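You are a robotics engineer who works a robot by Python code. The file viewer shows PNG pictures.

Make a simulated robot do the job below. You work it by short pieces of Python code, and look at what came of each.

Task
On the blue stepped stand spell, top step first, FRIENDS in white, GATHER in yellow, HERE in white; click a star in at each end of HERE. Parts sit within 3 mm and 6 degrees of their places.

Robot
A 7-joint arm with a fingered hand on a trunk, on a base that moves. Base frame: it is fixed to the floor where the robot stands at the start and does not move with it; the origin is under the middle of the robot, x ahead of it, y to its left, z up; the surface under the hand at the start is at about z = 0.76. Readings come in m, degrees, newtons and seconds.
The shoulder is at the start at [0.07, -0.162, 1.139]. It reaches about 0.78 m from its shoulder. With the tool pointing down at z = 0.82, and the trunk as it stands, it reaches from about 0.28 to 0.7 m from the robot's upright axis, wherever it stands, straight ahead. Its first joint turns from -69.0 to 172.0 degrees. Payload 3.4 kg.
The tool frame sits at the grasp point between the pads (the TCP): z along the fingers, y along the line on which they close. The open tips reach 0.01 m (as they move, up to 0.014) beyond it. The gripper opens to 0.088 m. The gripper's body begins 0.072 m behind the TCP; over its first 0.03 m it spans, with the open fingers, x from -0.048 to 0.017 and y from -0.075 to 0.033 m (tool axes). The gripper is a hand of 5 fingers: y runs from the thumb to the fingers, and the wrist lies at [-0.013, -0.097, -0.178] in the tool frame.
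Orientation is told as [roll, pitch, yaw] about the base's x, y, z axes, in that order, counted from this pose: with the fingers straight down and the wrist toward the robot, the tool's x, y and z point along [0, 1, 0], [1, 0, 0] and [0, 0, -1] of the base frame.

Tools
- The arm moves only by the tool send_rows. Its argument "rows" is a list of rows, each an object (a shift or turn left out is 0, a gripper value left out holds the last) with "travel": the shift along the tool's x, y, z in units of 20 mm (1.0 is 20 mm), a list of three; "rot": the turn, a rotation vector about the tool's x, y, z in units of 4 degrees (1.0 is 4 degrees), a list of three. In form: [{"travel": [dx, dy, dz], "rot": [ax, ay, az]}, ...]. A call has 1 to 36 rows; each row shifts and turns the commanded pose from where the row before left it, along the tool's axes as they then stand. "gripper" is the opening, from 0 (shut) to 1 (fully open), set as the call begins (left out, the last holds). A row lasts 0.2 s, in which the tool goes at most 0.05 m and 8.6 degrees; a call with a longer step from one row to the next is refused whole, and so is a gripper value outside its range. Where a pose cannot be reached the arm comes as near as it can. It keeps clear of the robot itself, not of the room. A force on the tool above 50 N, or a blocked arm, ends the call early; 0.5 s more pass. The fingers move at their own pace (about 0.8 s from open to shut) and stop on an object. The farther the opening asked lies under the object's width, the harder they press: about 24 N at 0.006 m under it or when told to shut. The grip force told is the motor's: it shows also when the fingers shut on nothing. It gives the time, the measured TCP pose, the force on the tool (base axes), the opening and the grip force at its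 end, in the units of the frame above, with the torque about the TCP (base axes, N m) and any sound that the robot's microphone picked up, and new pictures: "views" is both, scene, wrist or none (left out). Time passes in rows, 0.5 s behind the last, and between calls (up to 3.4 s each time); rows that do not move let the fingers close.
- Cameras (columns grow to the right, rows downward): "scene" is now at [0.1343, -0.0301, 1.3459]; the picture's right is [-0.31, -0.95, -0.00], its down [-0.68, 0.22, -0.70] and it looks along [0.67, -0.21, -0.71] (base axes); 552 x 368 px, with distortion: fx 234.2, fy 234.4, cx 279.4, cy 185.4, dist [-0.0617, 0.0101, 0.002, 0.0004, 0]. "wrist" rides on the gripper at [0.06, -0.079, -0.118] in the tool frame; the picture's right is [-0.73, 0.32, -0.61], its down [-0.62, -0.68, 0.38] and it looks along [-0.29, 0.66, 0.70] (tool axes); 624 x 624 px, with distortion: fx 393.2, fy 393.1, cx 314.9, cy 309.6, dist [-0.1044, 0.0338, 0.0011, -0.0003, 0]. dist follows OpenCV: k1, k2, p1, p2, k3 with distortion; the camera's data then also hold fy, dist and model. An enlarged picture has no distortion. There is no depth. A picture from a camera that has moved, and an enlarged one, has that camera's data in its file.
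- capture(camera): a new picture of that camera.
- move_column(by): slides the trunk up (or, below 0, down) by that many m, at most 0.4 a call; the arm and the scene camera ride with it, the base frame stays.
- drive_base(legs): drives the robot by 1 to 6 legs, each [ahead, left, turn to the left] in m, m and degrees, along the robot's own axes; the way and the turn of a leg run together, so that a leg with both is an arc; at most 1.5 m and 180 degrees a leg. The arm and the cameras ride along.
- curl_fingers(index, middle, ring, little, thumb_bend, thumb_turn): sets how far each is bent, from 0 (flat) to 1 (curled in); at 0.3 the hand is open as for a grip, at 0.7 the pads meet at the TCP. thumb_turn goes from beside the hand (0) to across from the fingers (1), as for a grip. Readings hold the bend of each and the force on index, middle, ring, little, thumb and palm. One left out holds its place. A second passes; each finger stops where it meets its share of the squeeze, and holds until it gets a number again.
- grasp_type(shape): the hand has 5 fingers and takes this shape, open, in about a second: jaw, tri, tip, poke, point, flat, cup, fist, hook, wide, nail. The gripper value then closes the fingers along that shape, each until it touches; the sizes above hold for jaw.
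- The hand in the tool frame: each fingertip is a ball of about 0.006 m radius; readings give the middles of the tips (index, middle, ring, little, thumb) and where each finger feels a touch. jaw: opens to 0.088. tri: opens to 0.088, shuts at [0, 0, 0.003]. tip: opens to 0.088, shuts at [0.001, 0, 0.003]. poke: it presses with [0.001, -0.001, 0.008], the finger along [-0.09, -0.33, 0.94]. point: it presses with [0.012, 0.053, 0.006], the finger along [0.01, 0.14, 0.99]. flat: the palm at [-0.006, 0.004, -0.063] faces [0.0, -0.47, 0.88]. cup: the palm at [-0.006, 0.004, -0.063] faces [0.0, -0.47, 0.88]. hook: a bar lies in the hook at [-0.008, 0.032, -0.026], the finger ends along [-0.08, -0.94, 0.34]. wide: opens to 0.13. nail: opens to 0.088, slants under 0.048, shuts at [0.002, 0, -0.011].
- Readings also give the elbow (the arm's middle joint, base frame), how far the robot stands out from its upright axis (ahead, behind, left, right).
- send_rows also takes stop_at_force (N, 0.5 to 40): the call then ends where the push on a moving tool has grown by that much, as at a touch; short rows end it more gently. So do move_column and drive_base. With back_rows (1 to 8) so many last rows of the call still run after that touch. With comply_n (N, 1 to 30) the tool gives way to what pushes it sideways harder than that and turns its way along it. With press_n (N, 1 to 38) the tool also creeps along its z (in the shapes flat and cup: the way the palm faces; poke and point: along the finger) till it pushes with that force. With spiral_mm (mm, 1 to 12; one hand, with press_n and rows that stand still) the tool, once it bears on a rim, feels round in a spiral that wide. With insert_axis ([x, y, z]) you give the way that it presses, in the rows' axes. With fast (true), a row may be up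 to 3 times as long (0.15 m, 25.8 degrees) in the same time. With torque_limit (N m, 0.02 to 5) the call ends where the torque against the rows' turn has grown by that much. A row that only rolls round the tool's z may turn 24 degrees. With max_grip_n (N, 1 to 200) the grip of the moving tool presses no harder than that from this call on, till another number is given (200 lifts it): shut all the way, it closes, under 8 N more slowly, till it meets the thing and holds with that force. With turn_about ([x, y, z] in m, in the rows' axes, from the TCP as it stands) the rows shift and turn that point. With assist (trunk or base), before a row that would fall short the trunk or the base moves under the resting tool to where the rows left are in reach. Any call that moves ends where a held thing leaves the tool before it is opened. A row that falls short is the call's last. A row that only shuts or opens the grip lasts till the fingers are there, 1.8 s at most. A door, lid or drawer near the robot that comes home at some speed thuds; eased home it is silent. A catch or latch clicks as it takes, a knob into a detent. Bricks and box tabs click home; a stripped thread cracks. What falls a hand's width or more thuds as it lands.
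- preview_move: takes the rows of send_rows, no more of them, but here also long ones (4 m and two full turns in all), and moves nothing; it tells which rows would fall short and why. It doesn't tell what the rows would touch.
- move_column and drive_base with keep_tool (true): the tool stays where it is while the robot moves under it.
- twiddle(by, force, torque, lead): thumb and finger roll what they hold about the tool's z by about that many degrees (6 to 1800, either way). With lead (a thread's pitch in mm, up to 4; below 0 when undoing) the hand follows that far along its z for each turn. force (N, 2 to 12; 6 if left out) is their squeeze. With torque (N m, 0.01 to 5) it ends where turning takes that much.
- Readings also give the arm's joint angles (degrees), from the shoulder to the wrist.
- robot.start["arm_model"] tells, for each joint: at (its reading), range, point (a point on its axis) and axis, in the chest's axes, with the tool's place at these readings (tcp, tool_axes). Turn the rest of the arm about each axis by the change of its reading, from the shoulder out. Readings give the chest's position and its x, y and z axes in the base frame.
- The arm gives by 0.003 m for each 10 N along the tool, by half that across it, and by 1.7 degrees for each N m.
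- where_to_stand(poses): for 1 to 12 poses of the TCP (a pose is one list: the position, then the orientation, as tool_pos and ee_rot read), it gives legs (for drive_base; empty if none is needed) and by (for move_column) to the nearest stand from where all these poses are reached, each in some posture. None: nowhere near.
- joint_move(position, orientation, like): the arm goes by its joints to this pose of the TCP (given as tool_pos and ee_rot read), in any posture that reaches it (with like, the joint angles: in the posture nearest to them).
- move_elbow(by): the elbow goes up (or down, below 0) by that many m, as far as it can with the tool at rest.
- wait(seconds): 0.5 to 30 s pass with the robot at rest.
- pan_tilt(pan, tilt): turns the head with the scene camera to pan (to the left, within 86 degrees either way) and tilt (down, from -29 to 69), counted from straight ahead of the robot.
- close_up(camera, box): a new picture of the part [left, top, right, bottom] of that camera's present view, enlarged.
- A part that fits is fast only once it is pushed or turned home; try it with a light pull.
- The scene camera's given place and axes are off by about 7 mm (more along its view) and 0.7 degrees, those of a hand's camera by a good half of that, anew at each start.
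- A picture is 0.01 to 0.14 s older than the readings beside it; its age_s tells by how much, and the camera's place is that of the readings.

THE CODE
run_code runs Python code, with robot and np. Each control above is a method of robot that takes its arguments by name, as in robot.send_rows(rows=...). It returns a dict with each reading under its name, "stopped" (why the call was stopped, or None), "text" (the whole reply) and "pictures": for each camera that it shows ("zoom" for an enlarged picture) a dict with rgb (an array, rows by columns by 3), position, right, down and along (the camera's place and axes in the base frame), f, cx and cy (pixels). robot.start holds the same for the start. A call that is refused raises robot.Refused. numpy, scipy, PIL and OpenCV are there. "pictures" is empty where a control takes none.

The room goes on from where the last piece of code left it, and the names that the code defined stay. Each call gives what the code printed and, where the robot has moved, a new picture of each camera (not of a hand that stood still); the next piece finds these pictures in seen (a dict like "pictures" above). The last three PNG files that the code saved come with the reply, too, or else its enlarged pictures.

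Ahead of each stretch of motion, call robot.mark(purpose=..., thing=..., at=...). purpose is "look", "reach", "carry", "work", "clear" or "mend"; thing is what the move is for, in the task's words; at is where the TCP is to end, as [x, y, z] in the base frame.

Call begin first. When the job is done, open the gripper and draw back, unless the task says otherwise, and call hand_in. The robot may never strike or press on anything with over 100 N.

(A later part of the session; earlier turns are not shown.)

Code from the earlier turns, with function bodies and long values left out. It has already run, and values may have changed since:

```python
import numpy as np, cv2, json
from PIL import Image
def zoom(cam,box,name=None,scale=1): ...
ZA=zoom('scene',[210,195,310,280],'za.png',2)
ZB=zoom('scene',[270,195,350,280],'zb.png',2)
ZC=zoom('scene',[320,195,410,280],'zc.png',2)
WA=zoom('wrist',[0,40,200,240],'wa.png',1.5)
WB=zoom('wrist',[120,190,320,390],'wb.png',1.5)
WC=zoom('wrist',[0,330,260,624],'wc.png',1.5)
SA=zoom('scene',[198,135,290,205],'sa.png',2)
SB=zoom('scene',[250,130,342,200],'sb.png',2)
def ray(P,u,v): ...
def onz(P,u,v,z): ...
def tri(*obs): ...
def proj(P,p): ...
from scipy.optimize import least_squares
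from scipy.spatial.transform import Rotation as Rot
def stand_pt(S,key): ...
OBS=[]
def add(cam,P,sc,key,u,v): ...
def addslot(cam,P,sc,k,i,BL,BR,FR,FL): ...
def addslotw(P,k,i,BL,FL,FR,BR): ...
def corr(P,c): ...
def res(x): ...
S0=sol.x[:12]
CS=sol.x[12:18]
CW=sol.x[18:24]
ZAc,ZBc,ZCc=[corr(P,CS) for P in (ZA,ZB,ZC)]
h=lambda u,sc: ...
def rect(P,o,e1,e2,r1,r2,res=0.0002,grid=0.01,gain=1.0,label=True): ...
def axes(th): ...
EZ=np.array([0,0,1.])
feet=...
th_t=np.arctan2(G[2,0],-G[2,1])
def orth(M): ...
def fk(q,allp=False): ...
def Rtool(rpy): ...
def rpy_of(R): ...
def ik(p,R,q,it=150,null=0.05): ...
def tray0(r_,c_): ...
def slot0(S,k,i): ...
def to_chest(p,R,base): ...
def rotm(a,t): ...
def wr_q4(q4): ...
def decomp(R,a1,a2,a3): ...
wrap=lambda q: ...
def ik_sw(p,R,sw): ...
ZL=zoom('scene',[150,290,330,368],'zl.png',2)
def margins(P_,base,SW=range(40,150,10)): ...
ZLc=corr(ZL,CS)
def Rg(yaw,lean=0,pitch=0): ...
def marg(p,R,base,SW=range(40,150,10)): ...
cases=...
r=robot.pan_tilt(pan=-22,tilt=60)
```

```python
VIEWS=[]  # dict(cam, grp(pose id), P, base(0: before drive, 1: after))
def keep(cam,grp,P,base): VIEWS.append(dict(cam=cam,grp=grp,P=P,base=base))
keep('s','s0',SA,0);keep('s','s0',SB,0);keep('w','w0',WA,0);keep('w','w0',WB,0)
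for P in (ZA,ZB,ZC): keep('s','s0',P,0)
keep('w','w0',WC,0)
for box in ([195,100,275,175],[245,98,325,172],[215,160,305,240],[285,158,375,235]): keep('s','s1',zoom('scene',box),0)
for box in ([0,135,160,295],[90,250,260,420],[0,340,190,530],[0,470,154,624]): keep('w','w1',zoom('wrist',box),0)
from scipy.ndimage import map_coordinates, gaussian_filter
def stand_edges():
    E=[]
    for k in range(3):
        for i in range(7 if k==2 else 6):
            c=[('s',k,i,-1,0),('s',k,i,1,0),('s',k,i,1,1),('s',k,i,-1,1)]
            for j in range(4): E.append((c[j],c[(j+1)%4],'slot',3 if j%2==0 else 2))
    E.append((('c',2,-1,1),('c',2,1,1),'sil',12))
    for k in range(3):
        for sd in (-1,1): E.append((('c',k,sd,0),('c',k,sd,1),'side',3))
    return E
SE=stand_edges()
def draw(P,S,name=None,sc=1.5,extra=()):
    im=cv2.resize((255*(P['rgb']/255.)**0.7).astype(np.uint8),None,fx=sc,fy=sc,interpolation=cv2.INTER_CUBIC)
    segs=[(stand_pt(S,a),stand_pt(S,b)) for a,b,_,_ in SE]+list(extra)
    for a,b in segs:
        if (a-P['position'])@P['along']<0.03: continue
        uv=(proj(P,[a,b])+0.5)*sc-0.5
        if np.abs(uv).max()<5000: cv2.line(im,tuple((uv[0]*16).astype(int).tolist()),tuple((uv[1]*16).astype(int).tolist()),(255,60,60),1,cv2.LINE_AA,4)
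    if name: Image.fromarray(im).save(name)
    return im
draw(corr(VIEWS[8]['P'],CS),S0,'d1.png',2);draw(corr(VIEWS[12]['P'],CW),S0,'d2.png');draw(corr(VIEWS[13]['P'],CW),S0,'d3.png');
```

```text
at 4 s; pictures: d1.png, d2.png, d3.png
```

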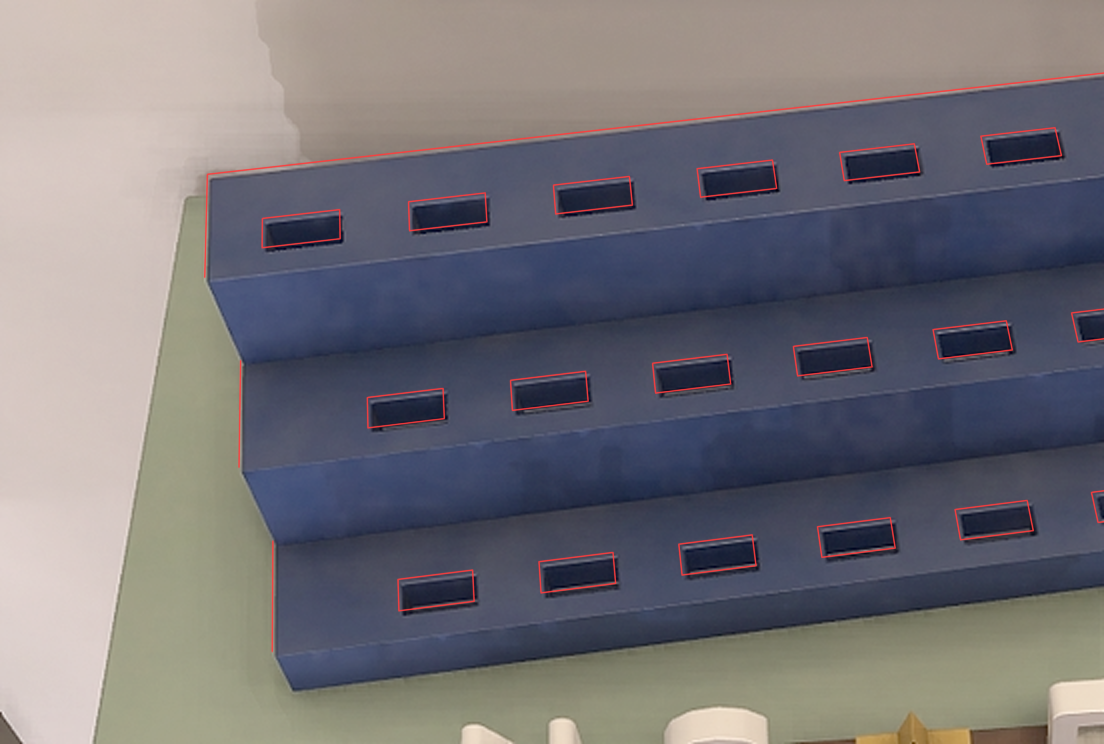

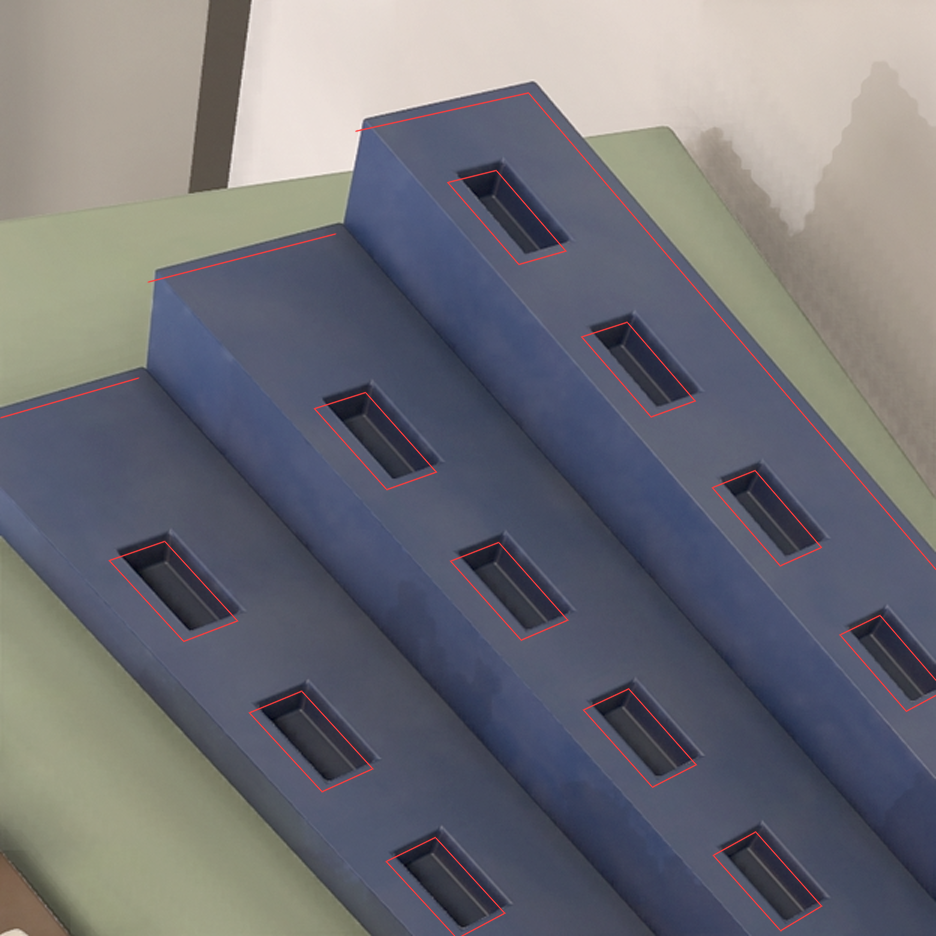

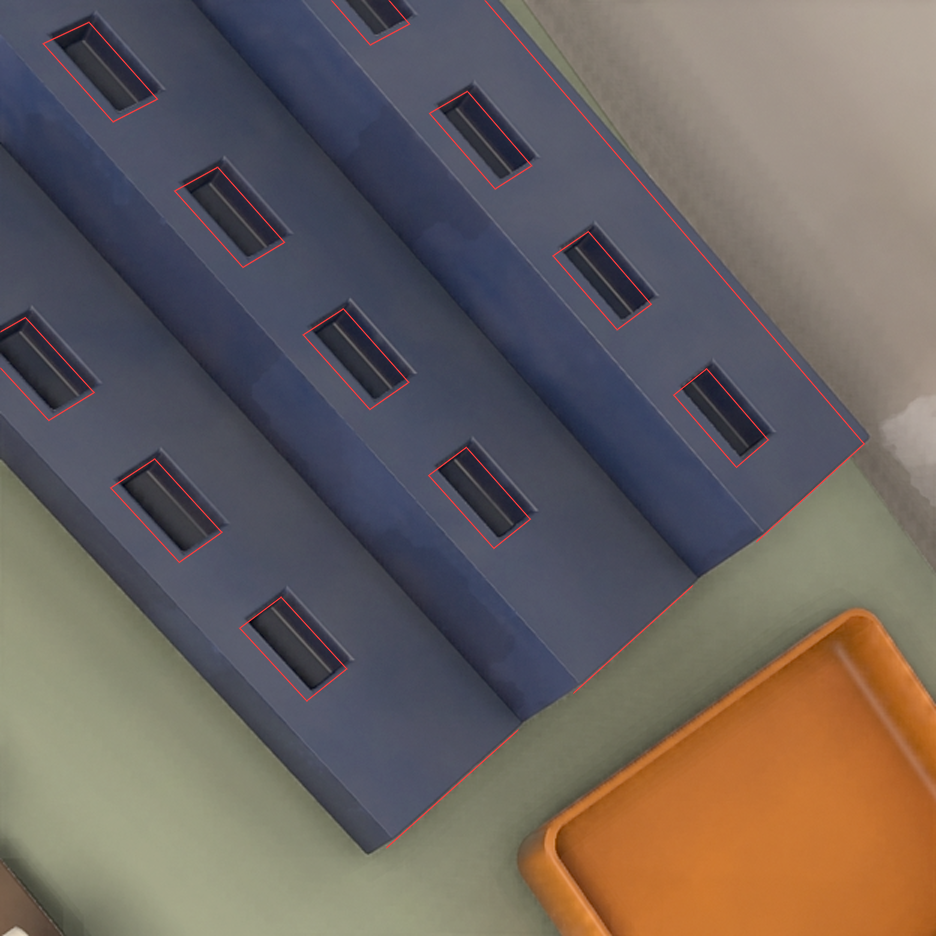

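```python
robot.mark(purpose='reach',thing='white F (drive to the working stand)',at=[0.59,-0.27,1.31])
r=robot.drive_base(legs=[[0.118,0.012,4]],stop_at_force=15);print(r['text'])
```

```text
clock: 6.7
tool_pos: [0.5852, -0.27, 1.3085]
ee_rot: [0.1, 0.2, 4.0]
contact_force: [0.2, -0.3, -0.3]
wrist_torque: [-0.01, 0.0, -0.03]
width: 0.0876
gripper_force: 0.1
shape: jaw
bend: [0.3, 0.3, 0.3, 0.3, 0.3, 0.97]
finger forces: [0.0, 0.0, 0.0, 0.0, 0.0, 0.0]
fingertips: [[0.0051, 0.0489, 0.0012], [-0.0088, 0.0497, 0.0031], [-0.0242, 0.0496, 0.0001], [-0.0358, 0.0479, -0.0159], [0.0002, -0.0502, 0.0007]]
joint angles: [-3.9, 118.0, 18.4, 112.4, 101.5, -59.0, 33.5]
elbow: [0.2573, -0.4069, 1.4678]
trunk travel left (down, up): [-0.804, 0.136]
robot x, y, heading: [0.1173, 0.0164, 4.2]
stands out: [0.511, 0.261, 0.261, 0.509]
chest position: [0.1199, 0.0136, 1.3173]
chest axes: [[0.9976, 0.0694, -0.0014], [-0.0694, 0.9976, 0.002], [0.0015, -0.0019, 1.0]]
head pan, tilt: [-22.0, 59.9]
at 7 s; pictures: scene, wrist
```

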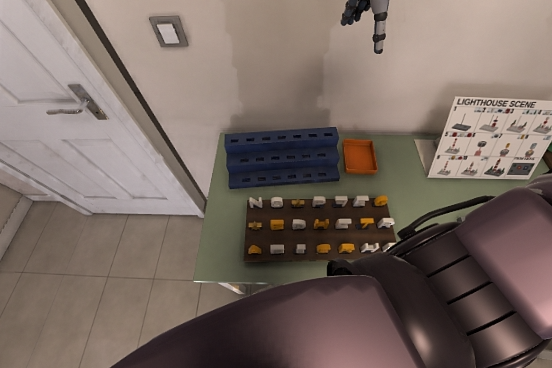

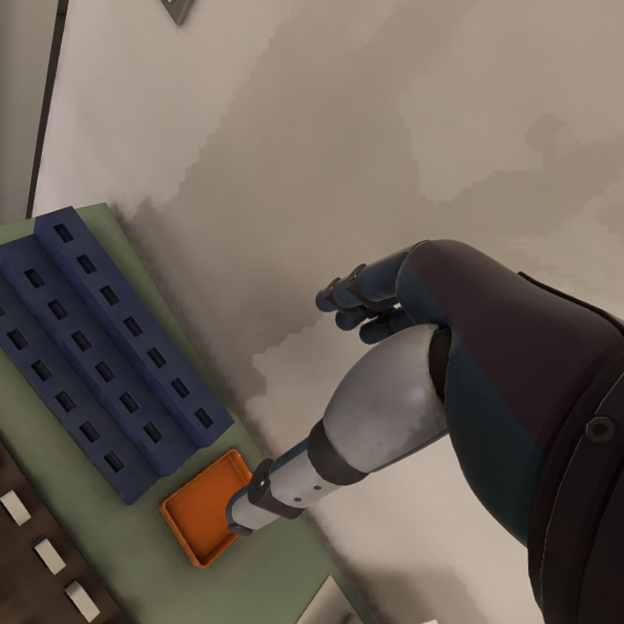

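```python
n0=len(VIEWS)
for box in ([218,122,308,192],[262,120,352,190],[238,190,330,266],[310,188,402,264]): keep('s','s2',zoom('scene',box),1)
for box in ([0,195,170,365],[70,350,240,520],[0,470,154,624]): keep('w','w2',zoom('wrist',box),1)
print(n0)
WH0=zoom('wrist',[200,230,520,550])
a=draw(corr(VIEWS[n0]['P'],CS),S0,None,2);b=draw(corr(VIEWS[n0+1]['P'],CS),S0,None,2)
Image.fromarray(np.vstack([a,b])).save('d1.png')
draw(corr(VIEWS[n0+4]['P'],CW),S0,'d2.png');draw(corr(VIEWS[n0+5]['P'],CW),S0,'d3.png');
robot.mark(purpose='reach',thing='white F',at=[0.49,-0.30,0.90])
r=robot.grasp_type(shape='tri');print(r['text'])
```

```text
16
clock: 7.6
tool_pos: [0.5842, -0.2701, 1.3078]
ee_rot: [0.1, 0.1, 4.0]
contact_force: [-0.7, 0.6, 0.1]
wrist_torque: [0.01, 0.01, 0.01]
width: 0.0863
gripper_force: 0.1
shape: tri
bend: [0.31, 0.3, 0.92, 0.92, 0.3, 0.97]
finger forces: [0.0, 0.0, 0.1, 0.0, 0.0, 0.0]
fingertips: [[0.0068, 0.049, 0.0022], [-0.0071, 0.0496, 0.0027], [-0.0213, -0.0055, -0.043], [-0.0312, -0.0076, -0.0457], [0.0002, -0.0502, 0.0007]]
joint angles: [-3.9, 117.9, 18.4, 112.4, 101.5, -59.0, 33.5]
elbow: [0.2558, -0.4032, 1.4704]
trunk travel left (down, up): [-0.804, 0.136]
robot x, y, heading: [0.117, 0.0163, 4.2]
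stands out: [0.509, 0.261, 0.261, 0.509]
chest position: [0.1186, 0.0132, 1.3173]
chest axes: [[0.9976, 0.0694, 0.0], [-0.0694, 0.9976, 0.0022], [0.0002, -0.0022, 1.0]]
head pan, tilt: [-22.0, 59.9]
at 8 s; pictures: scene, wrist, d1.png, d2.png, d3.png
```

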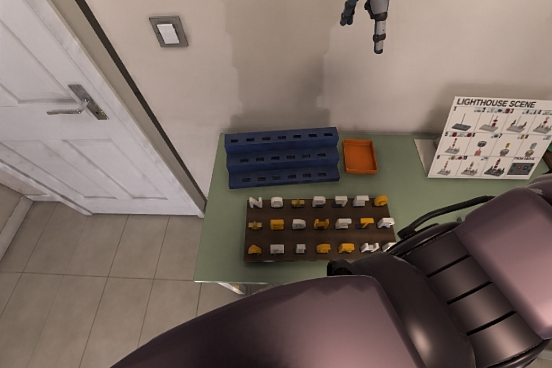

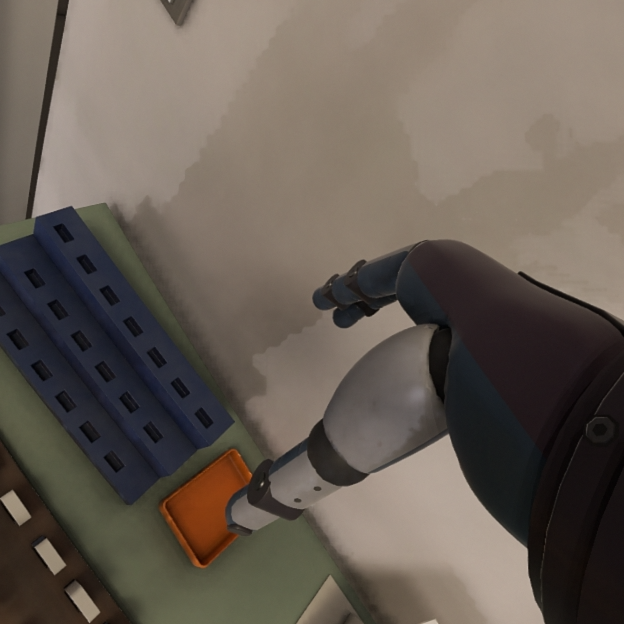

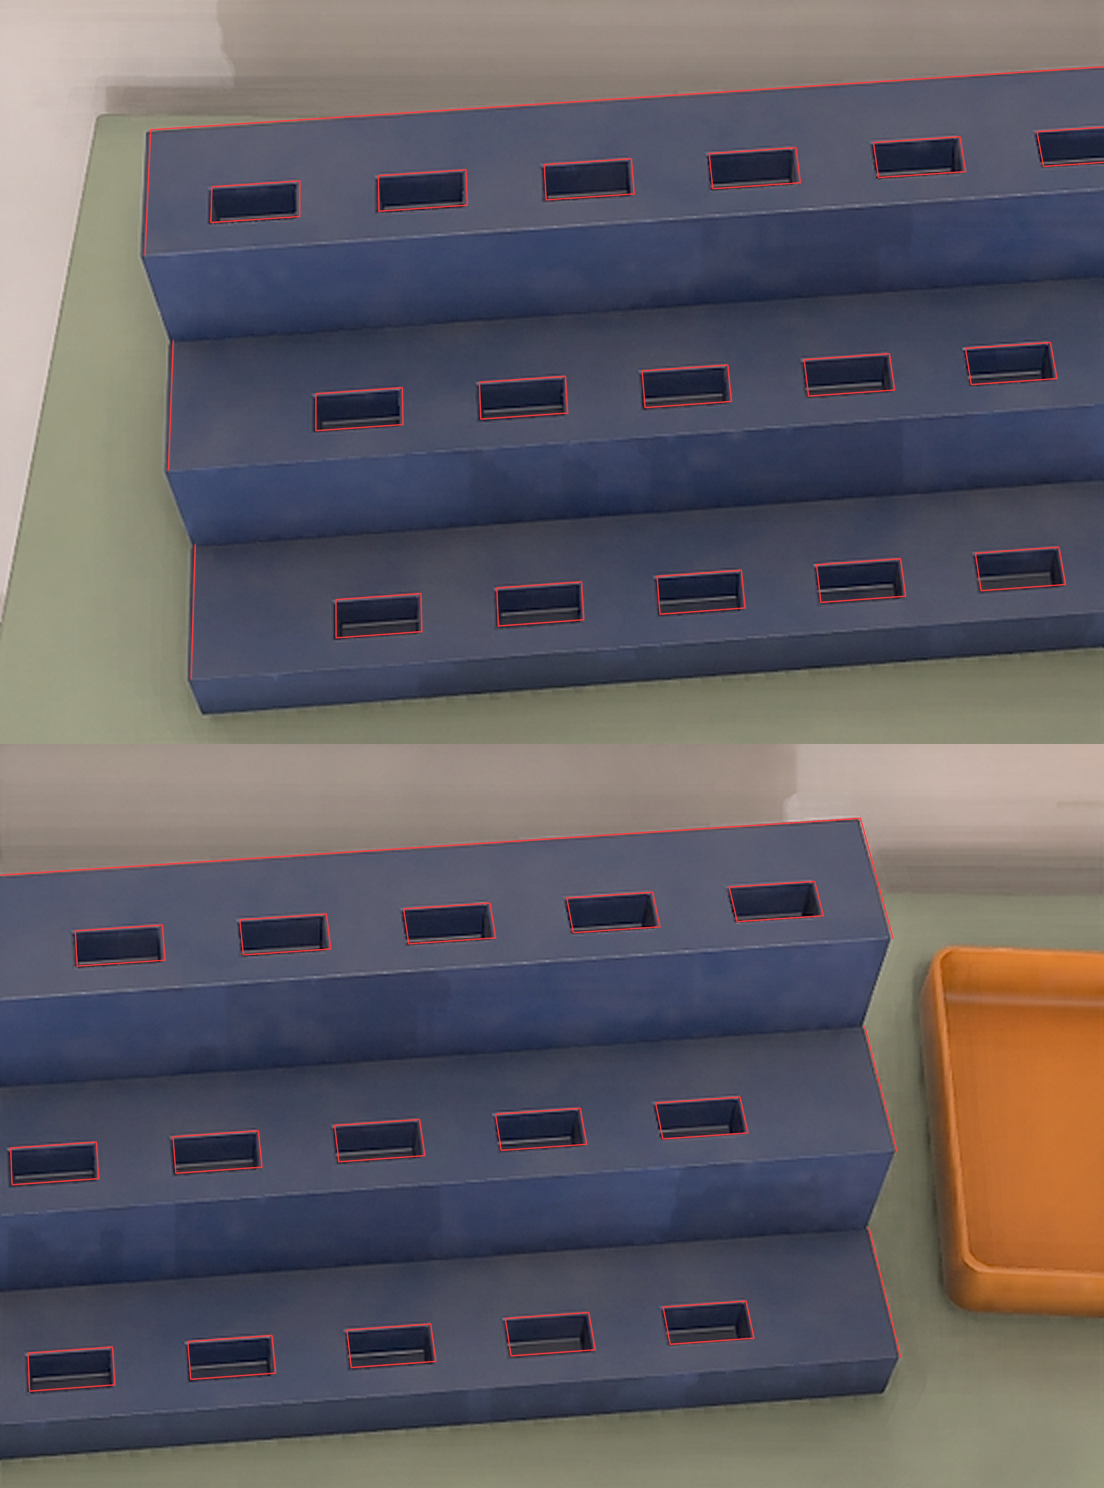

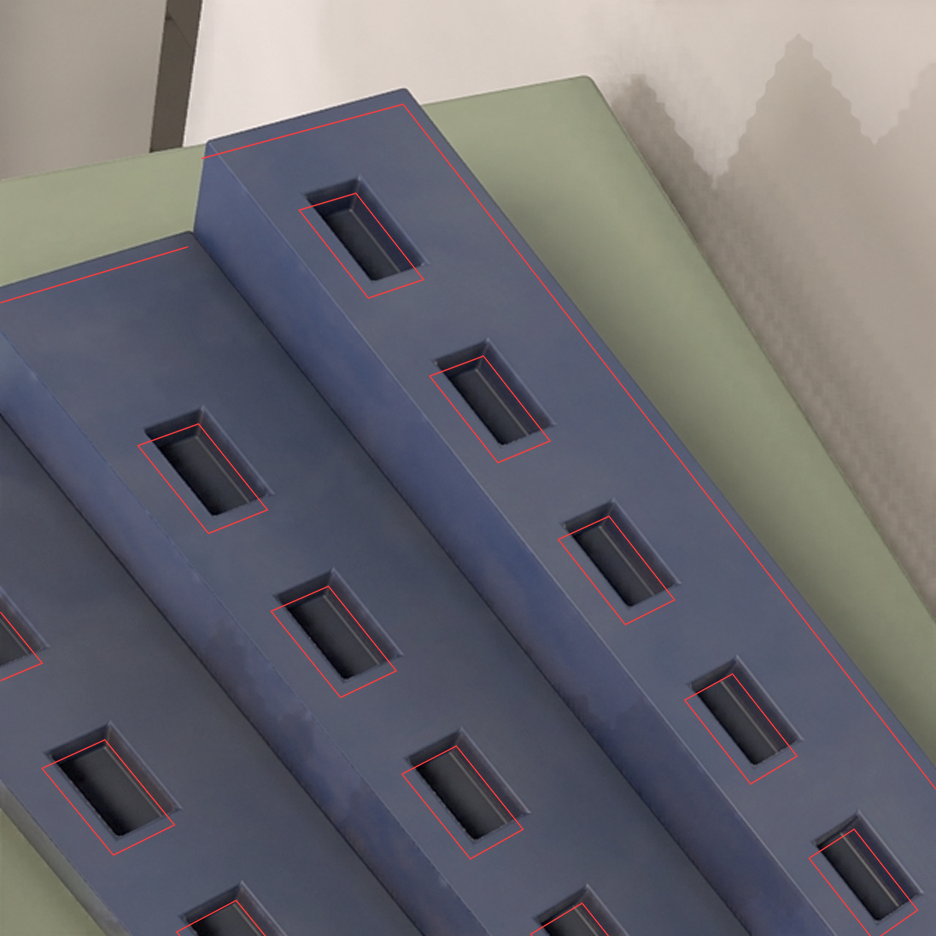

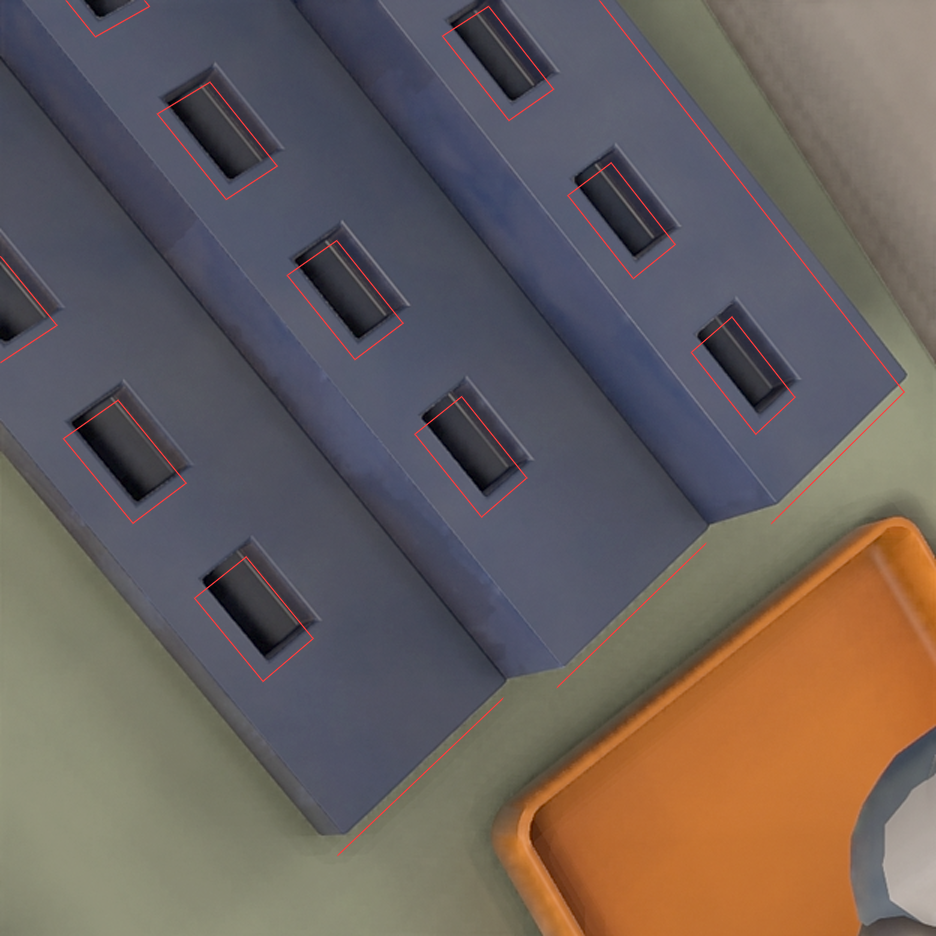

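```python
OB=[]  # (view index, key, u, v)
def vi(P): return [i for i,v in enumerate(VIEWS) if v['P'] is P][0]
for cam,P,key,u,v in OBS: OB.append((vi(P),key,u,v))
def ad(i,sc,lst,dv=0):
    for key,(u,v) in lst: OB.append((i,key,h(u,sc),h(v-dv,sc)))
Lk=[('c',2,-1,1),('c',2,-1,0),('c',1,-1,1),('c',1,-1,0),('c',0,-1,1),('c',0,-1,0),('low',-1)]
Rk=[('c',2,1,1),('c',2,1,0),('c',1,1,1),('c',1,1,0),('c',0,1,1),('c',0,1,0),('low',1)]
ad(8,2,zip(Lk,[(211,179),(208,281),(243,362),(243,472),(276,545),(275,655),(294,690)]))
ad(12,1.5,zip(Lk,[(535,82),(364,119),(343,224),(156,270),(145,368)]))
ad(13,1.5,zip(Rk,[(870,438),(763,535),(698,577),(577,687),(522,721),(391,840),(368,854)]))
ad(16,2,zip(Lk,[(146,131),(142,255),(170,341),(165,472),(192,546),(188,680),(202,714)]))
ad(17,2,zip(Rk,[(858,819),(890,938),(863,1027),(894,1151),(867,1228),(899,1358),(884,1392)]),744)
ad(20,1.5,zip(Lk,[(407,89),(208,142),(192,231)]))
ad(21,1.5,zip(Rk,[(908,375),(777,504),(709,524),(565,666),(507,679),(345,834),(320,833)]))
def sl3(i,sc,k,j,BL,BR,FL): ad(i,sc,[(('s',k,j,-1,1),BL),(('s',k,j,1,1),BR),(('s',k,j,-1,0),FL)])
sl3(20,1.5,2,0,(360,176),(427,263),(304,193));sl3(20,1.5,2,2,(613,499),(680,583),(561,522));sl3(20,1.5,1,0,(204,407),(272,493),(143,429));sl3(20,1.5,0,1,(110,723),(180,808),(46,752))
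sl3(21,1.5,2,6,(736,298),(799,379),(696,334));sl3(21,1.5,1,5,(466,376),(531,459),(419,414));sl3(21,1.5,0,5,(251,537),(318,620),(199,578))
# tray: T=[x,y,zplate_bottom,yaw,pitch_s,pitch_t,w,d,hplate]; key ('f',r,c,side,back,top)
def tray_pt(T,key):
    x,y,z,th,ps,pt,w,d,hp=T;es,et=axes(th);_,r_,c_,sd,bk,top=key
    return np.array([x,y,z])+es*((c_-3)*ps+sd*w/2)+et*((r_-1)*pt+(bk-0.5)*d)+EZ*hp*top
for (r_,c_),(P,a,b) in feet.items():
    ad(4 if P is ZAc else 6,2,[(('f',r_,c_,-1,0,0),a),(('f',r_,c_,1,0,0),b)])
ad(7,1.5,[(('f',2,4,-1,0,1),(366,236)),(('f',1,5,-1,0,1),(278,565)),(('f',1,5,-1,1,1),(320,530)),(('f',1,5,1,0,1),(361,665)),(('f',2,6,-1,1,1),(637,502)),(('f',2,6,-1,0,1),(605,531)),(('f',2,3,1,0,1),(315,173)),(('f',2,3,1,1,1),(353,147))])
ad(6,2,[(('f',2,4,-1,0,1),(165,188)),(('f',2,4,-1,1,1),(160,157)),(('f',1,5,-1,0,1),(407,378)),(('f',1,5,-1,1,1),(402,345)),(('f',1,5,1,0,1),(541,376)),(('f',1,5,1,1,1),(531,343))])
ad(4,2,[(('f',0,2,-1,0,1),(681,623)),(('f',0,2,1,0,1),(824,622)),(('f',0,2,-1,1,1),(683,579)),(('f',0,2,1,1,1),(822,578))])
EXTRA=[]  # functions (S,T)->residuals
def bundle(verbose=True):
    global S,T,CS,CW,GN,BO
    grps=sorted({VIEWS[o[0]]['grp'] for o in OB});byv={}
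    for o in OB: byv.setdefault(o[0],[]).append(o)
    def cam(x,i):
        V=VIEWS[i];g=grps.index(V['grp'])
        Q=corr(V['P'],(x[21:27] if V['cam']=='s' else x[27:33])+x[36+6*g:42+6*g])
        if V['base']==0:
            Rz=rotm(EZ,x[35]);Q['position']=Rz@Q['position']+[x[33],x[34],0]
            for k in ('right','down','along'): Q[k]=Rz@Q[k]
        return Q
    def res(x):
        r=[]
        for i,os in byv.items():
            pts=[(tray_pt(x[12:21],o[1]) if o[1][0]=='f' else stand_pt(x[:12],o[1])) for o in os]
            Q=cam(x,i);dist=np.linalg.norm(np.array(pts)-Q['position'],axis=1)
            sig=np.hypot(0.7,Q['f']*np.array([0.0005 if o[1][0]=='f' else 0.00015 for o in os])/dist)
            r+=list(((proj(Q,pts)-[o[2:] for o in os])/sig[:,None]).ravel())
        r+=list(x[21:24]/[0.004,0.004,0.006])+list(x[24:27]/np.radians(0.45))+list(x[27:30]/[0.0023,0.0023,0.0035])+list(x[30:33]/np.radians(0.25))+[(x[2]-0.76)/0.006]
        r+=list(x[33:36]/[0.002,0.002,0.003])+list((x[36:].reshape(-1,6)/([0.0005]*3+[np.radians(0.07)]*3)).ravel())
        for f in EXTRA: r+=list(f(x[:12],x[12:21],x[27:33]))
        return np.array(r)
    x0=np.r_[S,T,CS,CW,BO,np.concatenate([GN.get(g,np.zeros(6)) for g in grps])]
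    sol=least_squares(res,x0,x_scale=0.003,loss='soft_l1',f_scale=2.0);x=sol.x
    S,T,CS,CW,BO=x[:12],x[12:21],x[21:27],x[27:33],x[33:36];GN={g:x[36+6*i:42+6*i] for i,g in enumerate(grps)}
    sd=np.sqrt(np.diag(np.linalg.inv(sol.jac.T@sol.jac)))
    if verbose:
        print('S',S,np.degrees(S[3]),'sd',sd[:4]);print('T',T,np.degrees(T[3]),'sd',sd[12:16]);print('CS',CS[:3]*1e3,np.degrees(CS[3:]));print('CW',CW[:3]*1e3,np.degrees(CW[3:]),'sd',sd[27:30]*1e3);print('BO',BO)
        print('rms',np.sqrt(np.mean(sol.fun[:2*len(OB)]**2)),'max',np.abs(sol.fun[:2*len(OB)]).max())
        for g in grps: print(g,(GN[g][:3]*1e3).round(1),np.degrees(GN[g][3:]).round(2))
S=S0.copy();T=np.array([0.4375,-0.2107,0.779,th_t,0.0693,0.0772,0.0415,0.014,0.005]);GN={};BO=np.zeros(3)
bundle()
```

```text
S [ 0.6385 -0.1556  0.758  -0.2362  0.4072  0.0545  0.0242  0.0461  0.0558  0.0295  0.0155  0.0196] -13.535414688281302 sd [0.0026 0.0025 0.0031 0.0036]
T [ 0.4402 -0.2093  0.7769 -0.3064  0.0698  0.0778  0.0419  0.014   0.0048] -17.554052768225933 sd [0.0026 0.0023 0.003  0.0037]
CS [ 3.9493  1.1551 -8.7779] [-0.2499 -0.2003  0.3686]
CW [-0.0891 -2.0436 -0.5283] [-0.1667  0.2363 -0.3325] sd [1.957  2.1912 2.7218]
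BO [0.0014 0.0003 0.0015]
rms 0.6734782549778511 max 3.118381183042973
s0 [ 0.2  0.2 -0.1] [-0.05  0.04  0.02]
s1 [-0.1 -0.  -0.1] [ 0.   -0.02  0.01]
s2 [-0.1 -0.1  0.2] [ 0.04 -0.02 -0.02]
w0 [ 0.2 -0.3  0.3] [0.03 0.05 0.05]
w1 [-0.2  0.1  0.1] [-0.03 -0.04 -0.09]
w2 [ 0.1  0.1 -0.4] [-0.01  0.01  0.01]
at 8 s; pictures: none, as the robot has not moved
```

```python
from scipy.spatial.transform import Slerp
def pose_of(r): return np.array(r['tool_pos'],float),Rtool(r['ee_rot'])
def to_rows(start,poses):
    p,R=start;rows=[]
    for p2,R2 in poses:
        rows.append({'travel':[float(x) for x in R.T@(p2-p)/0.02],'rot':[float(x) for x in Rot.from_matrix(R.T@R2).as_rotvec(degrees=True)/4]})
        p,R=p2,R2
    return rows
def tray(r_,c_): return (tray_pt(T,('f',r_,c_,-1,0,0))+tray_pt(T,('f',r_,c_,1,1,0)))/2
def slot(k,i): return slot0(S,k,i)
def sstep(x): x=np.clip(x,0,1);return x*x*(3-2*x)
LAST=r
p0,R0=pose_of(LAST)
yT=np.degrees(T[3]);yS=np.degrees(S[3])
goal=tray(2,4)+[0,0,0.10]
print(goal)
for yaw1 in (yT+180,yT-180):
    N=26;ps=[]
    for k in range(1,N+1):
        u=k/N;a=0.5*u+0.5*sstep(u)
        ps.append((p0+(goal-p0)*a,Rg(4+(yaw1-4)*a)))
    ps+=[(goal-[0,0,0.022*k],Rg(yaw1)) for k in (1,2)]
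    pr=robot.preview_move(rows=to_rows((p0,R0),ps));print(yaw1,pr['text'],list(pr.keys()))
# fingertip overlay
def tips_overlay(P,r,name,sc=1.5):
    p,R=pose_of(r);im=cv2.resize((255*(P['rgb']/255.)**0.7).astype(np.uint8),None,fx=sc,fy=sc,interpolation=cv2.INTER_CUBIC)
    for t in np.array(r['fingertips'])[[0,1,4]]:
        c=p+R@t;d=c-P['position'];d/=np.linalg.norm(d);e1=np.cross(d,EZ);e1/=np.linalg.norm(e1);e2=np.cross(d,e1)
        pts=[c+0.006*(np.cos(a)*e1+np.sin(a)*e2) for a in np.linspace(0,2*np.pi,40)]
        cv2.polylines(im,[(((proj(P,pts)+0.5)*sc-0.5)*16).astype(np.int32)],True,(255,0,0),1,cv2.LINE_AA,4)
    Image.fromarray(im).save(name)
WH1=zoom('wrist',[290,250,400,360]);WH2=zoom('wrist',[200,455,310,565])
tips_overlay(corr(WH1,CW),LAST,'t1.png',1);tips_overlay(corr(WH2,CW),LAST,'t2.png',1)
```

```text
[ 0.4934 -0.2993  0.8769]
162.44594723177406 would fall short: row 19, 20, 21, 22, 23, 24, 25, 26, 27, 28 (row 19: joint 1, 5 at its end (1 is at the shoulder); short by 0.017 m and 6.0 degrees; another posture of the arm reaches the last pose; with assist the robot looks for a place from which the rows are in reach)
fingertips at the last pose, as now bent (base frame): [[0.445, -0.29, 0.832], [0.448, -0.277, 0.831], [0.506, -0.28, 0.877], [0.51, -0.271, 0.88], [0.541, -0.313, 0.833]] ['stopped', 'text', 'would fall short', 'fingertips at the last pose, as now bent (base frame)', 'pictures']
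-197.55405276822594 would fall short: row 16, 17, 18, 19, 20, 21, 22, 23, 24, 25, 26, 27, 28 (row 16: joint 2, 7 at its end (1 is at the shoulder); short by 0.006 m and 2.0 degrees; another posture of the arm reaches the last pose; with assist the robot looks for a place from which the rows are in reach)
fingertips at the last pose, as now bent (base frame): [[0.445, -0.29, 0.832], [0.448, -0.277, 0.831], [0.506, -0.28, 0.877], [0.51, -0.271, 0.88], [0.541, -0.314, 0.833]] ['stopped', 'text', 'would fall short', 'fingertips at the last pose, as now bent (base frame)', 'pictures']
at 8 s; pictures: scene, wrist, t1.png, t2.png
```

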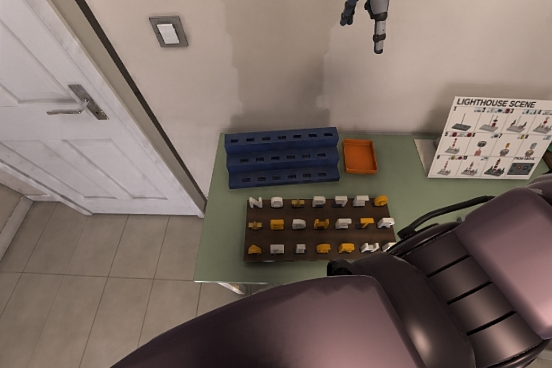

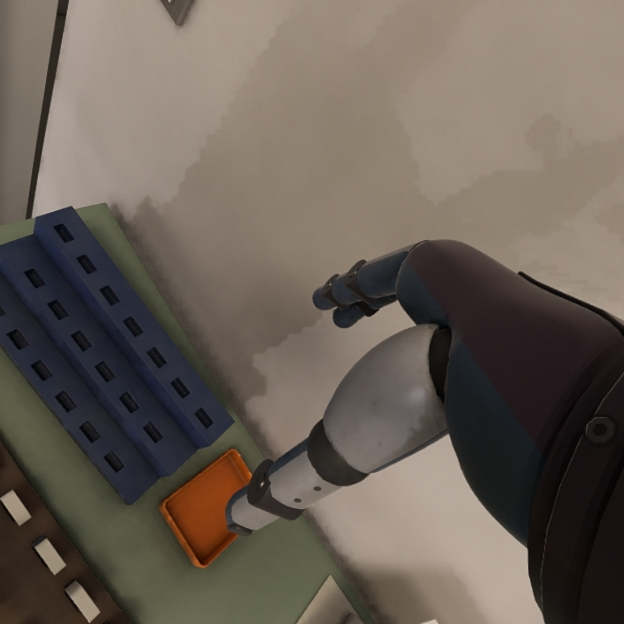

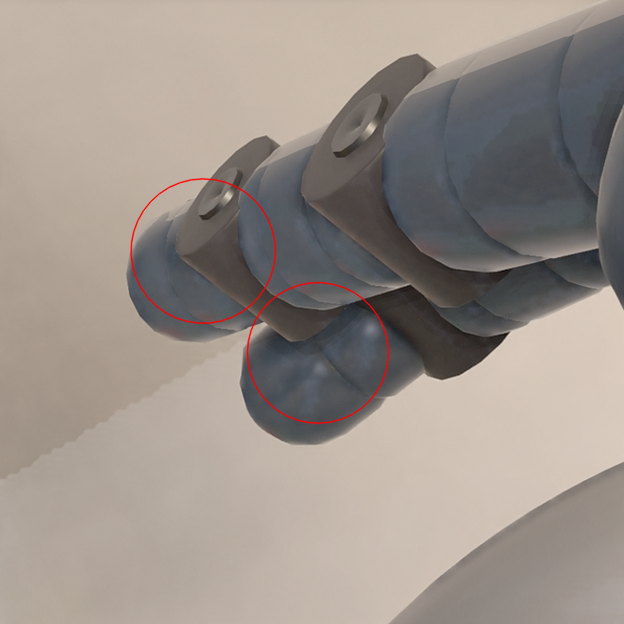

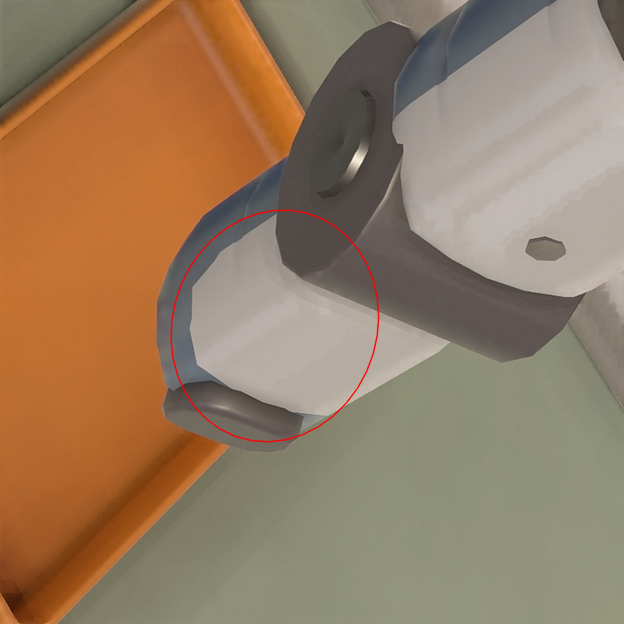

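```python
BASE=(0.1186,0.0132,3.98,1.3173)
def sols(p,R,SW=range(0,181,10),minm=0):
    out=[]
    for sw in SW:
        for m,q in ik_sw(*to_chest(p,R,BASE),sw):
            if m>minm: out.append((sw,round(m),np.round(np.degrees(q))))
    return out
for lean,pitch in [(0,0),(0,-6),(10,-6),(-10,-6)]:
    print('F pick',lean,pitch)
    for o in sols(tray(2,4)+[0,0,0.058],Rg(yT+180,lean,pitch),range(-180,181,10)): print('  ',o)
print('F up')
for o in sols(tray(2,4)+[0,0,0.16],Rg(yT+180,0,0),range(-180,181,10)): print('  ',o)
print('place')
for o in sols(slot(2,0)+[0,0,0.058],Rg(yS,0,0),range(0,181,20)): print('  ',o)
print('place -6')
for o in sols(slot(2,0)+[0,0,0.058],Rg(yS,0,-6),range(0,181,20)): print('  ',o)
```

```text
F pick 0 0
   (-130, 5, array([ 73.,   7., 142.,  59.,  50.,  70., -29.]))
   (-130, 5, array([  73.,    7.,  142.,   59., -130.,  -70.,  151.]))
   (-120, 7, array([ 70.,   4., 133.,  59.,  60.,  74., -33.]))
   (-120, 7, array([  70.,    4.,  133.,   59., -120.,  -74.,  147.]))
   (-110, 2, array([ 67.,   1., 124.,  59.,  69.,  79., -35.]))
   (-110, 2, array([  67.,    1.,  124.,   59., -111.,  -79.,  145.]))
   (120, 3, array([  60.,   48., -108.,   59.,  -67.,   78.,   24.]))
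   (120, 3, array([  60.,   48., -108.,   59.,  113.,  -78., -156.]))
   (130, 8, array([  66.,   47., -121.,   59.,  -58.,   73.,   21.]))
   (130, 8, array([  66.,   47., -121.,   59.,  122.,  -73., -159.]))
   (140, 12, array([  71.,   44., -134.,   59.,  -48.,   69.,   18.]))
   (140, 10, array([  71.,   44., -134.,   59.,  132.,  -69., -162.]))
   (150, 2, array([  75.,   40., -145.,   59.,  -38.,   65.,   14.]))
   (150, 2, array([  75.,   40., -145.,   59.,  142.,  -65., -166.]))
F pick 0 -6
   (-130, 5, array([ 76.,   4., 142.,  68.,  56.,  61., -36.]))
   (-130, 5, array([  76.,    4.,  142.,   68., -124.,  -61.,  144.]))
   (-120, 14, array([ 73.,   1., 133.,  68.,  65.,  66., -39.]))
   (-120, 14, array([  73.,    1.,  133.,   68., -115.,  -66.,  141.]))
   (-110, 9, array([ 69.,  -3., 124.,  68.,  74.,  72., -41.]))
   (-110, 9, array([  69.,   -3.,  124.,   68., -106.,  -72.,  139.]))
   (-100, 3, array([ 64.,  -5., 116.,  68.,  82.,  78., -43.]))
   (-100, 3, array([ 64.,  -5., 116.,  68., -98., -78., 137.]))
   (110, 5, array([ 52.,  54., -93.,  68., -80.,  76.,  31.]))
   (110, 5, array([  52.,   54.,  -93.,   68.,  100.,  -76., -149.]))
   (120, 11, array([  61.,   53., -109.,   68.,  -71.,   70.,   29.]))
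   (120, 11, array([  61.,   53., -109.,   68.,  109.,  -70., -151.]))
   (130, 16, array([  68.,   50., -123.,   68.,  -62.,   65.,   27.]))
   (130, 16, array([  68.,   50., -123.,   68.,  118.,  -65., -153.]))
   (140, 11, array([  74.,   47., -136.,   68.,  -53.,   60.,   23.]))
   (140, 11, array([  74.,   47., -136.,   68.,  127.,  -60., -157.]))
F pick 10 -6
   (-130, 6, array([ 76.,   0., 141.,  68.,  50.,  58., -23.]))
   (-130, 6, array([  76.,    0.,  141.,   68., -130.,  -58.,  157.]))
   (-120, 15, array([ 72.,  -3., 132.,  68.,  60.,  63., -27.]))
   (-120, 15, array([  72.,   -3.,  132.,   68., -120.,  -63.,  153.]))
   (-110, 13, array([ 68.,  -7., 123.,  68.,  69.,  68., -30.]))
   (-110, 13, array([  68.,   -7.,  123.,   68., -111.,  -68.,  150.]))
   (-100, 7, array([ 64.,  -9., 114.,  68.,  77.,  74., -31.]))
   (-100, 7, array([  64.,   -9.,  114.,   68., -103.,  -74.,  149.]))
   (-90, 1, array([ 59., -11., 104.,  68.,  86.,  80., -32.]))
   (-90, 1, array([ 59., -11., 104.,  68., -94., -80., 148.]))
   (110, 2, array([ 55.,  50., -97.,  68., -85.,  79.,  41.]))
   (110, 2, array([  55.,   50.,  -97.,   68.,   95.,  -79., -139.]))
   (120, 7, array([  62.,   49., -112.,   68.,  -76.,   74.,   40.]))
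   (120, 7, array([  62.,   49., -112.,   68.,  104.,  -74., -140.]))
   (130, 13, array([  69.,   46., -125.,   68.,  -68.,   68.,   38.]))
   (130, 13, array([  69.,   46., -125.,   68.,  112.,  -68., -142.]))
   (140, 10, array([  75.,   43., -137.,   68.,  -59.,   62.,   35.]))
   (140, 10, array([  75.,   43., -137.,   68.,  121.,  -62., -144.]))
F pick -10 -6
   (-130, 5, array([ 76.,   9., 142.,  66.,  60.,  66., -46.]))
   (-130, 5, array([  76.,    9.,  142.,   66., -120.,  -66.,  134.]))
   (-120, 10, array([ 73.,   5., 134.,  66.,  69.,  71., -49.]))
   (-120, 10, array([  73.,    5.,  134.,   66., -111.,  -71.,  131.]))
   (-110, 4, array([ 69.,   2., 126.,  66.,  77.,  77., -51.]))
   (-110, 4, array([  69.,    2.,  126.,   66., -103.,  -77.,  129.]))
   (100, 1, array([ 40.,  55., -73.,  66., -82.,  80.,  20.]))
   (100, 1, array([  40.,   55.,  -73.,   66.,   98.,  -80., -160.]))
   (110, 6, array([ 49.,  56., -89.,  66., -74.,  75.,  19.]))
   (110, 6, array([  49.,   56.,  -89.,   66.,  106.,  -75., -161.]))
   (120, 12, array([  58.,   56., -105.,   66.,  -65.,   69.,   17.]))
   (120, 9, array([  58.,   56., -105.,   66.,  115.,  -69., -163.]))
   (130, 17, array([  66.,   54., -120.,   66.,  -56.,   64.,   13.]))
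   (130, 5, array([  66.,   54., -120.,   66.,  124.,  -64., -167.]))
   (140, 13, array([  72.,   51., -134.,   66.,  -46.,   59.,    9.]))
   (140, 1, array([  72.,   51., -134.,   66.,  134.,  -59., -171.]))
   (150, 1, array([  77.,   47., -146.,   66.,  -35.,   56.,    4.]))
F up
   (-140, 3, array([ 94.,   6., 144.,  80.,  39.,  66., -33.]))
   (-140, 3, array([  94.,    6.,  144.,   80., -141.,  -66.,  147.]))
   (-130, 10, array([ 90.,   1., 136.,  80.,  48.,  71., -38.]))
   (-130, 10, array([  90.,    1.,  136.,   80., -132.,  -71.,  142.]))
   (-120, 5, array([ 86.,  -3., 128.,  80.,  57.,  76., -42.]))
   (-120, 5, array([  86.,   -3.,  128.,   80., -123.,  -76.,  138.]))
   (130, 6, array([  90.,   55., -136.,   80.,  -55.,   75.,   29.]))
   (130, 6, array([  90.,   55., -136.,   80.,  125.,  -75., -151.]))
place
   (0, 15, array([ 52.,  -8.,  -6.,  34., -20., -55.,  35.]))
   (0, 4, array([  52.,   -8.,   -6.,   34.,  160.,   55., -145.]))
   (20, 20, array([ 54.,  -3., -25.,  34.,  -5., -56.,  42.]))
   (40, 24, array([ 57.,   1., -45.,  34.,   9., -56.,  50.]))
   (60, 27, array([ 61.,   4., -64.,  34.,  24., -54.,  57.]))
   (60, 8, array([  61.,    4.,  -64.,   34., -156.,   54., -123.]))
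   (80, 29, array([ 66.,   6., -84.,  34.,  39., -51.,  64.]))
   (80, 23, array([  66.,    6.,  -84.,   34., -141.,   51., -116.]))
   (100, 29, array([  72.,    6., -104.,   34., -126.,   46., -110.]))
   (100, 29, array([  72.,    6., -104.,   34.,   54.,  -46.,   70.]))
   (120, 24, array([  77.,    3., -123.,   34., -110.,   41., -106.]))
   (120, 24, array([  77.,    3., -123.,   34.,   70.,  -41.,   74.]))
   (140, 4, array([  81.,   -0., -143.,   34.,  -93.,   34., -104.]))
   (140, 4, array([  81.,   -0., -143.,   34.,   87.,  -34.,   76.]))
place -6
at 8 s; pictures: none, as the robot has not moved
```

```python
def from_chest(p,R=None):
    Rz=rotm(EZ,np.radians(BASE[2]));return Rz@p+[BASE[0],BASE[1],BASE[3]],(Rz@R if R is not None else None)
qs=np.radians(LAST['joint angles'])
hov=tray(2,4)+[0,0,0.125]
cands=[q for m,q in ik_sw(*to_chest(hov,Rg(yT+180),BASE),137) if m>0]
for qg in cands:
    print('goal',np.degrees(qg).round())
    for u in np.linspace(0,1,9):
        Tm,pts,_=fk(qs+(qg-qs)*u,True);p,R=from_chest(Tm[:3,3],Tm[:3,:3]);print('   ',p.round(3),R[:,2].round(2),'elbow',from_chest(pts[3])[0].round(2),'wrist',from_chest(pts[5])[0].round(2))
for d in (-1,1):
    print('dir',d)
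    y1=yS if d<0 else yS+360
    for u in np.linspace(0,1,9):
        p=hov+(slot(2,0)+[-0.03,0,0.11]-hov)*u;p[2]=hov[2]+(slot(2,0)[2]+0.11-hov[2])*min(1,u*1.6)
        ss=[s for s in sols(p,Rg(yT+180+(y1-yT-180)*u),range(0,161,10)) if s[2][5]<0]
        print('  ',round(u,2),[s[0] for s in ss],max(ss,key=lambda s:s[1]) if ss else None)
```

```text
goal [  85.   50. -140.   74.  -50.   70.   24.]
    [ 0.585 -0.268  1.31 ] [ 0. -0. -1.] elbow [ 0.26 -0.41  1.47] wrist [ 0.49 -0.29  1.49]
    [ 0.631 -0.363  1.288] [ 0.27 -0.05 -0.96] elbow [ 0.23 -0.43  1.42] wrist [ 0.49 -0.37  1.43]
    [ 0.658 -0.42   1.242] [ 0.45 -0.14 -0.88] elbow [ 0.23 -0.44  1.37] wrist [ 0.49 -0.41  1.36]
    [ 0.678 -0.419  1.179] [ 0.58 -0.16 -0.8 ] elbow [ 0.24 -0.45  1.32] wrist [ 0.5  -0.43  1.27]
    [ 0.688 -0.361  1.108] [ 0.67 -0.08 -0.73] elbow [ 0.27 -0.44  1.28] wrist [ 0.51 -0.41  1.2 ]
    [ 0.671 -0.272  1.036] [ 0.68  0.1  -0.72] elbow [ 0.3  -0.43  1.26] wrist [ 0.53 -0.38  1.13]
    [ 0.615 -0.202  0.966] [ 0.55  0.29 -0.78] elbow [ 0.35 -0.41  1.25] wrist [ 0.55 -0.35  1.09]
    [ 0.54  -0.205  0.91 ] [ 0.27  0.3  -0.91] elbow [ 0.39 -0.38  1.26] wrist [ 0.57 -0.32  1.07]
    [ 0.493 -0.299  0.902] [ 0.  0. -1.] elbow [ 0.42 -0.35  1.28] wrist [ 0.59 -0.32  1.08]
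goal [  85.   50. -140.   74.  130.  -70. -156.]
    [ 0.585 -0.268  1.31 ] [ 0. -0. -1.] elbow [ 0.26 -0.41  1.47] wrist [ 0.49 -0.29  1.49]
    [ 0.56  -0.34   1.245] [-0.12 -0.03 -0.99] elbow [ 0.23 -0.43  1.42] wrist [ 0.49 -0.37  1.43]
    [ 0.533 -0.37   1.164] [-0.21 -0.04 -0.98] elbow [ 0.23 -0.44  1.37] wrist [ 0.49 -0.41  1.36]
    [ 0.511 -0.363  1.082] [-0.26 -0.05 -0.96] elbow [ 0.24 -0.45  1.32] wrist [ 0.5  -0.43  1.27]
    [ 0.496 -0.334  1.01 ] [-0.25 -0.07 -0.97] elbow [ 0.27 -0.44  1.28] wrist [ 0.51 -0.41  1.2 ]
    [ 0.484 -0.298  0.955] [-0.19 -0.07 -0.98] elbow [ 0.3  -0.43  1.26] wrist [ 0.53 -0.38  1.13]
    [ 0.477 -0.273  0.917] [-0.11 -0.05 -0.99] elbow [ 0.35 -0.41  1.25] wrist [ 0.55 -0.35  1.09]
    [ 0.478 -0.271  0.898] [-0.04 -0.02 -1.  ] elbow [ 0.39 -0.38  1.26] wrist [ 0.57 -0.32  1.07]
    [ 0.493 -0.299  0.902] [ 0. -0. -1.] elbow [ 0.42 -0.35  1.28] wrist [ 0.59 -0.32  1.08]
dir -1
   0.0 [120, 130, 140] (130, 7, array([  81.,   53., -130.,   74.,  123.,  -74., -153.]))
   0.12 [110, 120, 130, 140] (130, 11, array([  83.,   51., -131.,   70.,  138.,  -70., -140.]))
   0.25 [90, 100, 110, 120, 130, 140] (120, 16, array([  80.,   53., -119.,   71.,  138.,  -65., -119.]))
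   0.38 [70, 80, 90, 100, 110, 120, 130] (110, 26, array([  75.,   55., -107.,   76.,  133.,  -55.,  -95.]))
   0.5 [50, 60, 70, 80, 90, 100, 110, 120, 130] (100, 37, array([ 70.,  55., -94.,  82., 116., -44., -62.]))
   0.62 [40, 50, 60, 70, 80, 90, 100, 110, 120, 130] (100, 48, array([ 75.,  52., -98.,  87.,  93., -33., -18.]))
   0.75 [20, 30, 40, 50, 60, 70, 80, 90, 100, 110, 120, 130] (100, 45, array([  77.,   44., -101.,   87.,   62.,  -36.,   32.]))
   0.88 [0, 10, 20, 30, 40, 50, 60, 70, 80, 90, 100, 110, 120, 130, 140] (100, 33, array([  79.,   32., -103.,   80.,   48.,  -48.,   65.]))
   1.0 [0, 10, 20, 30, 40, 50, 60, 70, 80, 90, 100, 110, 120, 130, 140] (110, 26, array([  84.,   16., -114.,   63.,   55.,  -55.,   86.]))
dir 1
   0.0 [120, 130, 140] (130, 7, array([  81.,   53., -130.,   74.,  123.,  -74., -153.]))
   0.12 [130, 140] (130, 2, array([  85.,   43., -134.,   74.,  118.,  -79., -161.]))
   0.25 [] None
   0.38 [] None
   0.5 [140] (140, 3, array([  97.,   16., -144.,   76.,  101.,  -77.,  163.]))
   0.62 [130, 140] (140, 3, array([  99.,   12., -144.,   77.,   92.,  -73.,  149.]))
   0.75 [120, 130, 140] (130, 9, array([  95.,   14., -134.,   75.,   74.,  -72.,  134.]))
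   0.88 [90, 100, 110, 120, 130, 140] (120, 15, array([  89.,   16., -124.,   72.,   61.,  -66.,  113.]))
   1.0 [0, 10, 20, 30, 40, 50, 60, 70, 80, 90, 100, 110, 120, 130, 140] (110, 26, array([  84.,   16., -114.,   63.,   55.,  -55.,   86.]))
at 8 s; pictures: none, as the robot has not moved
```

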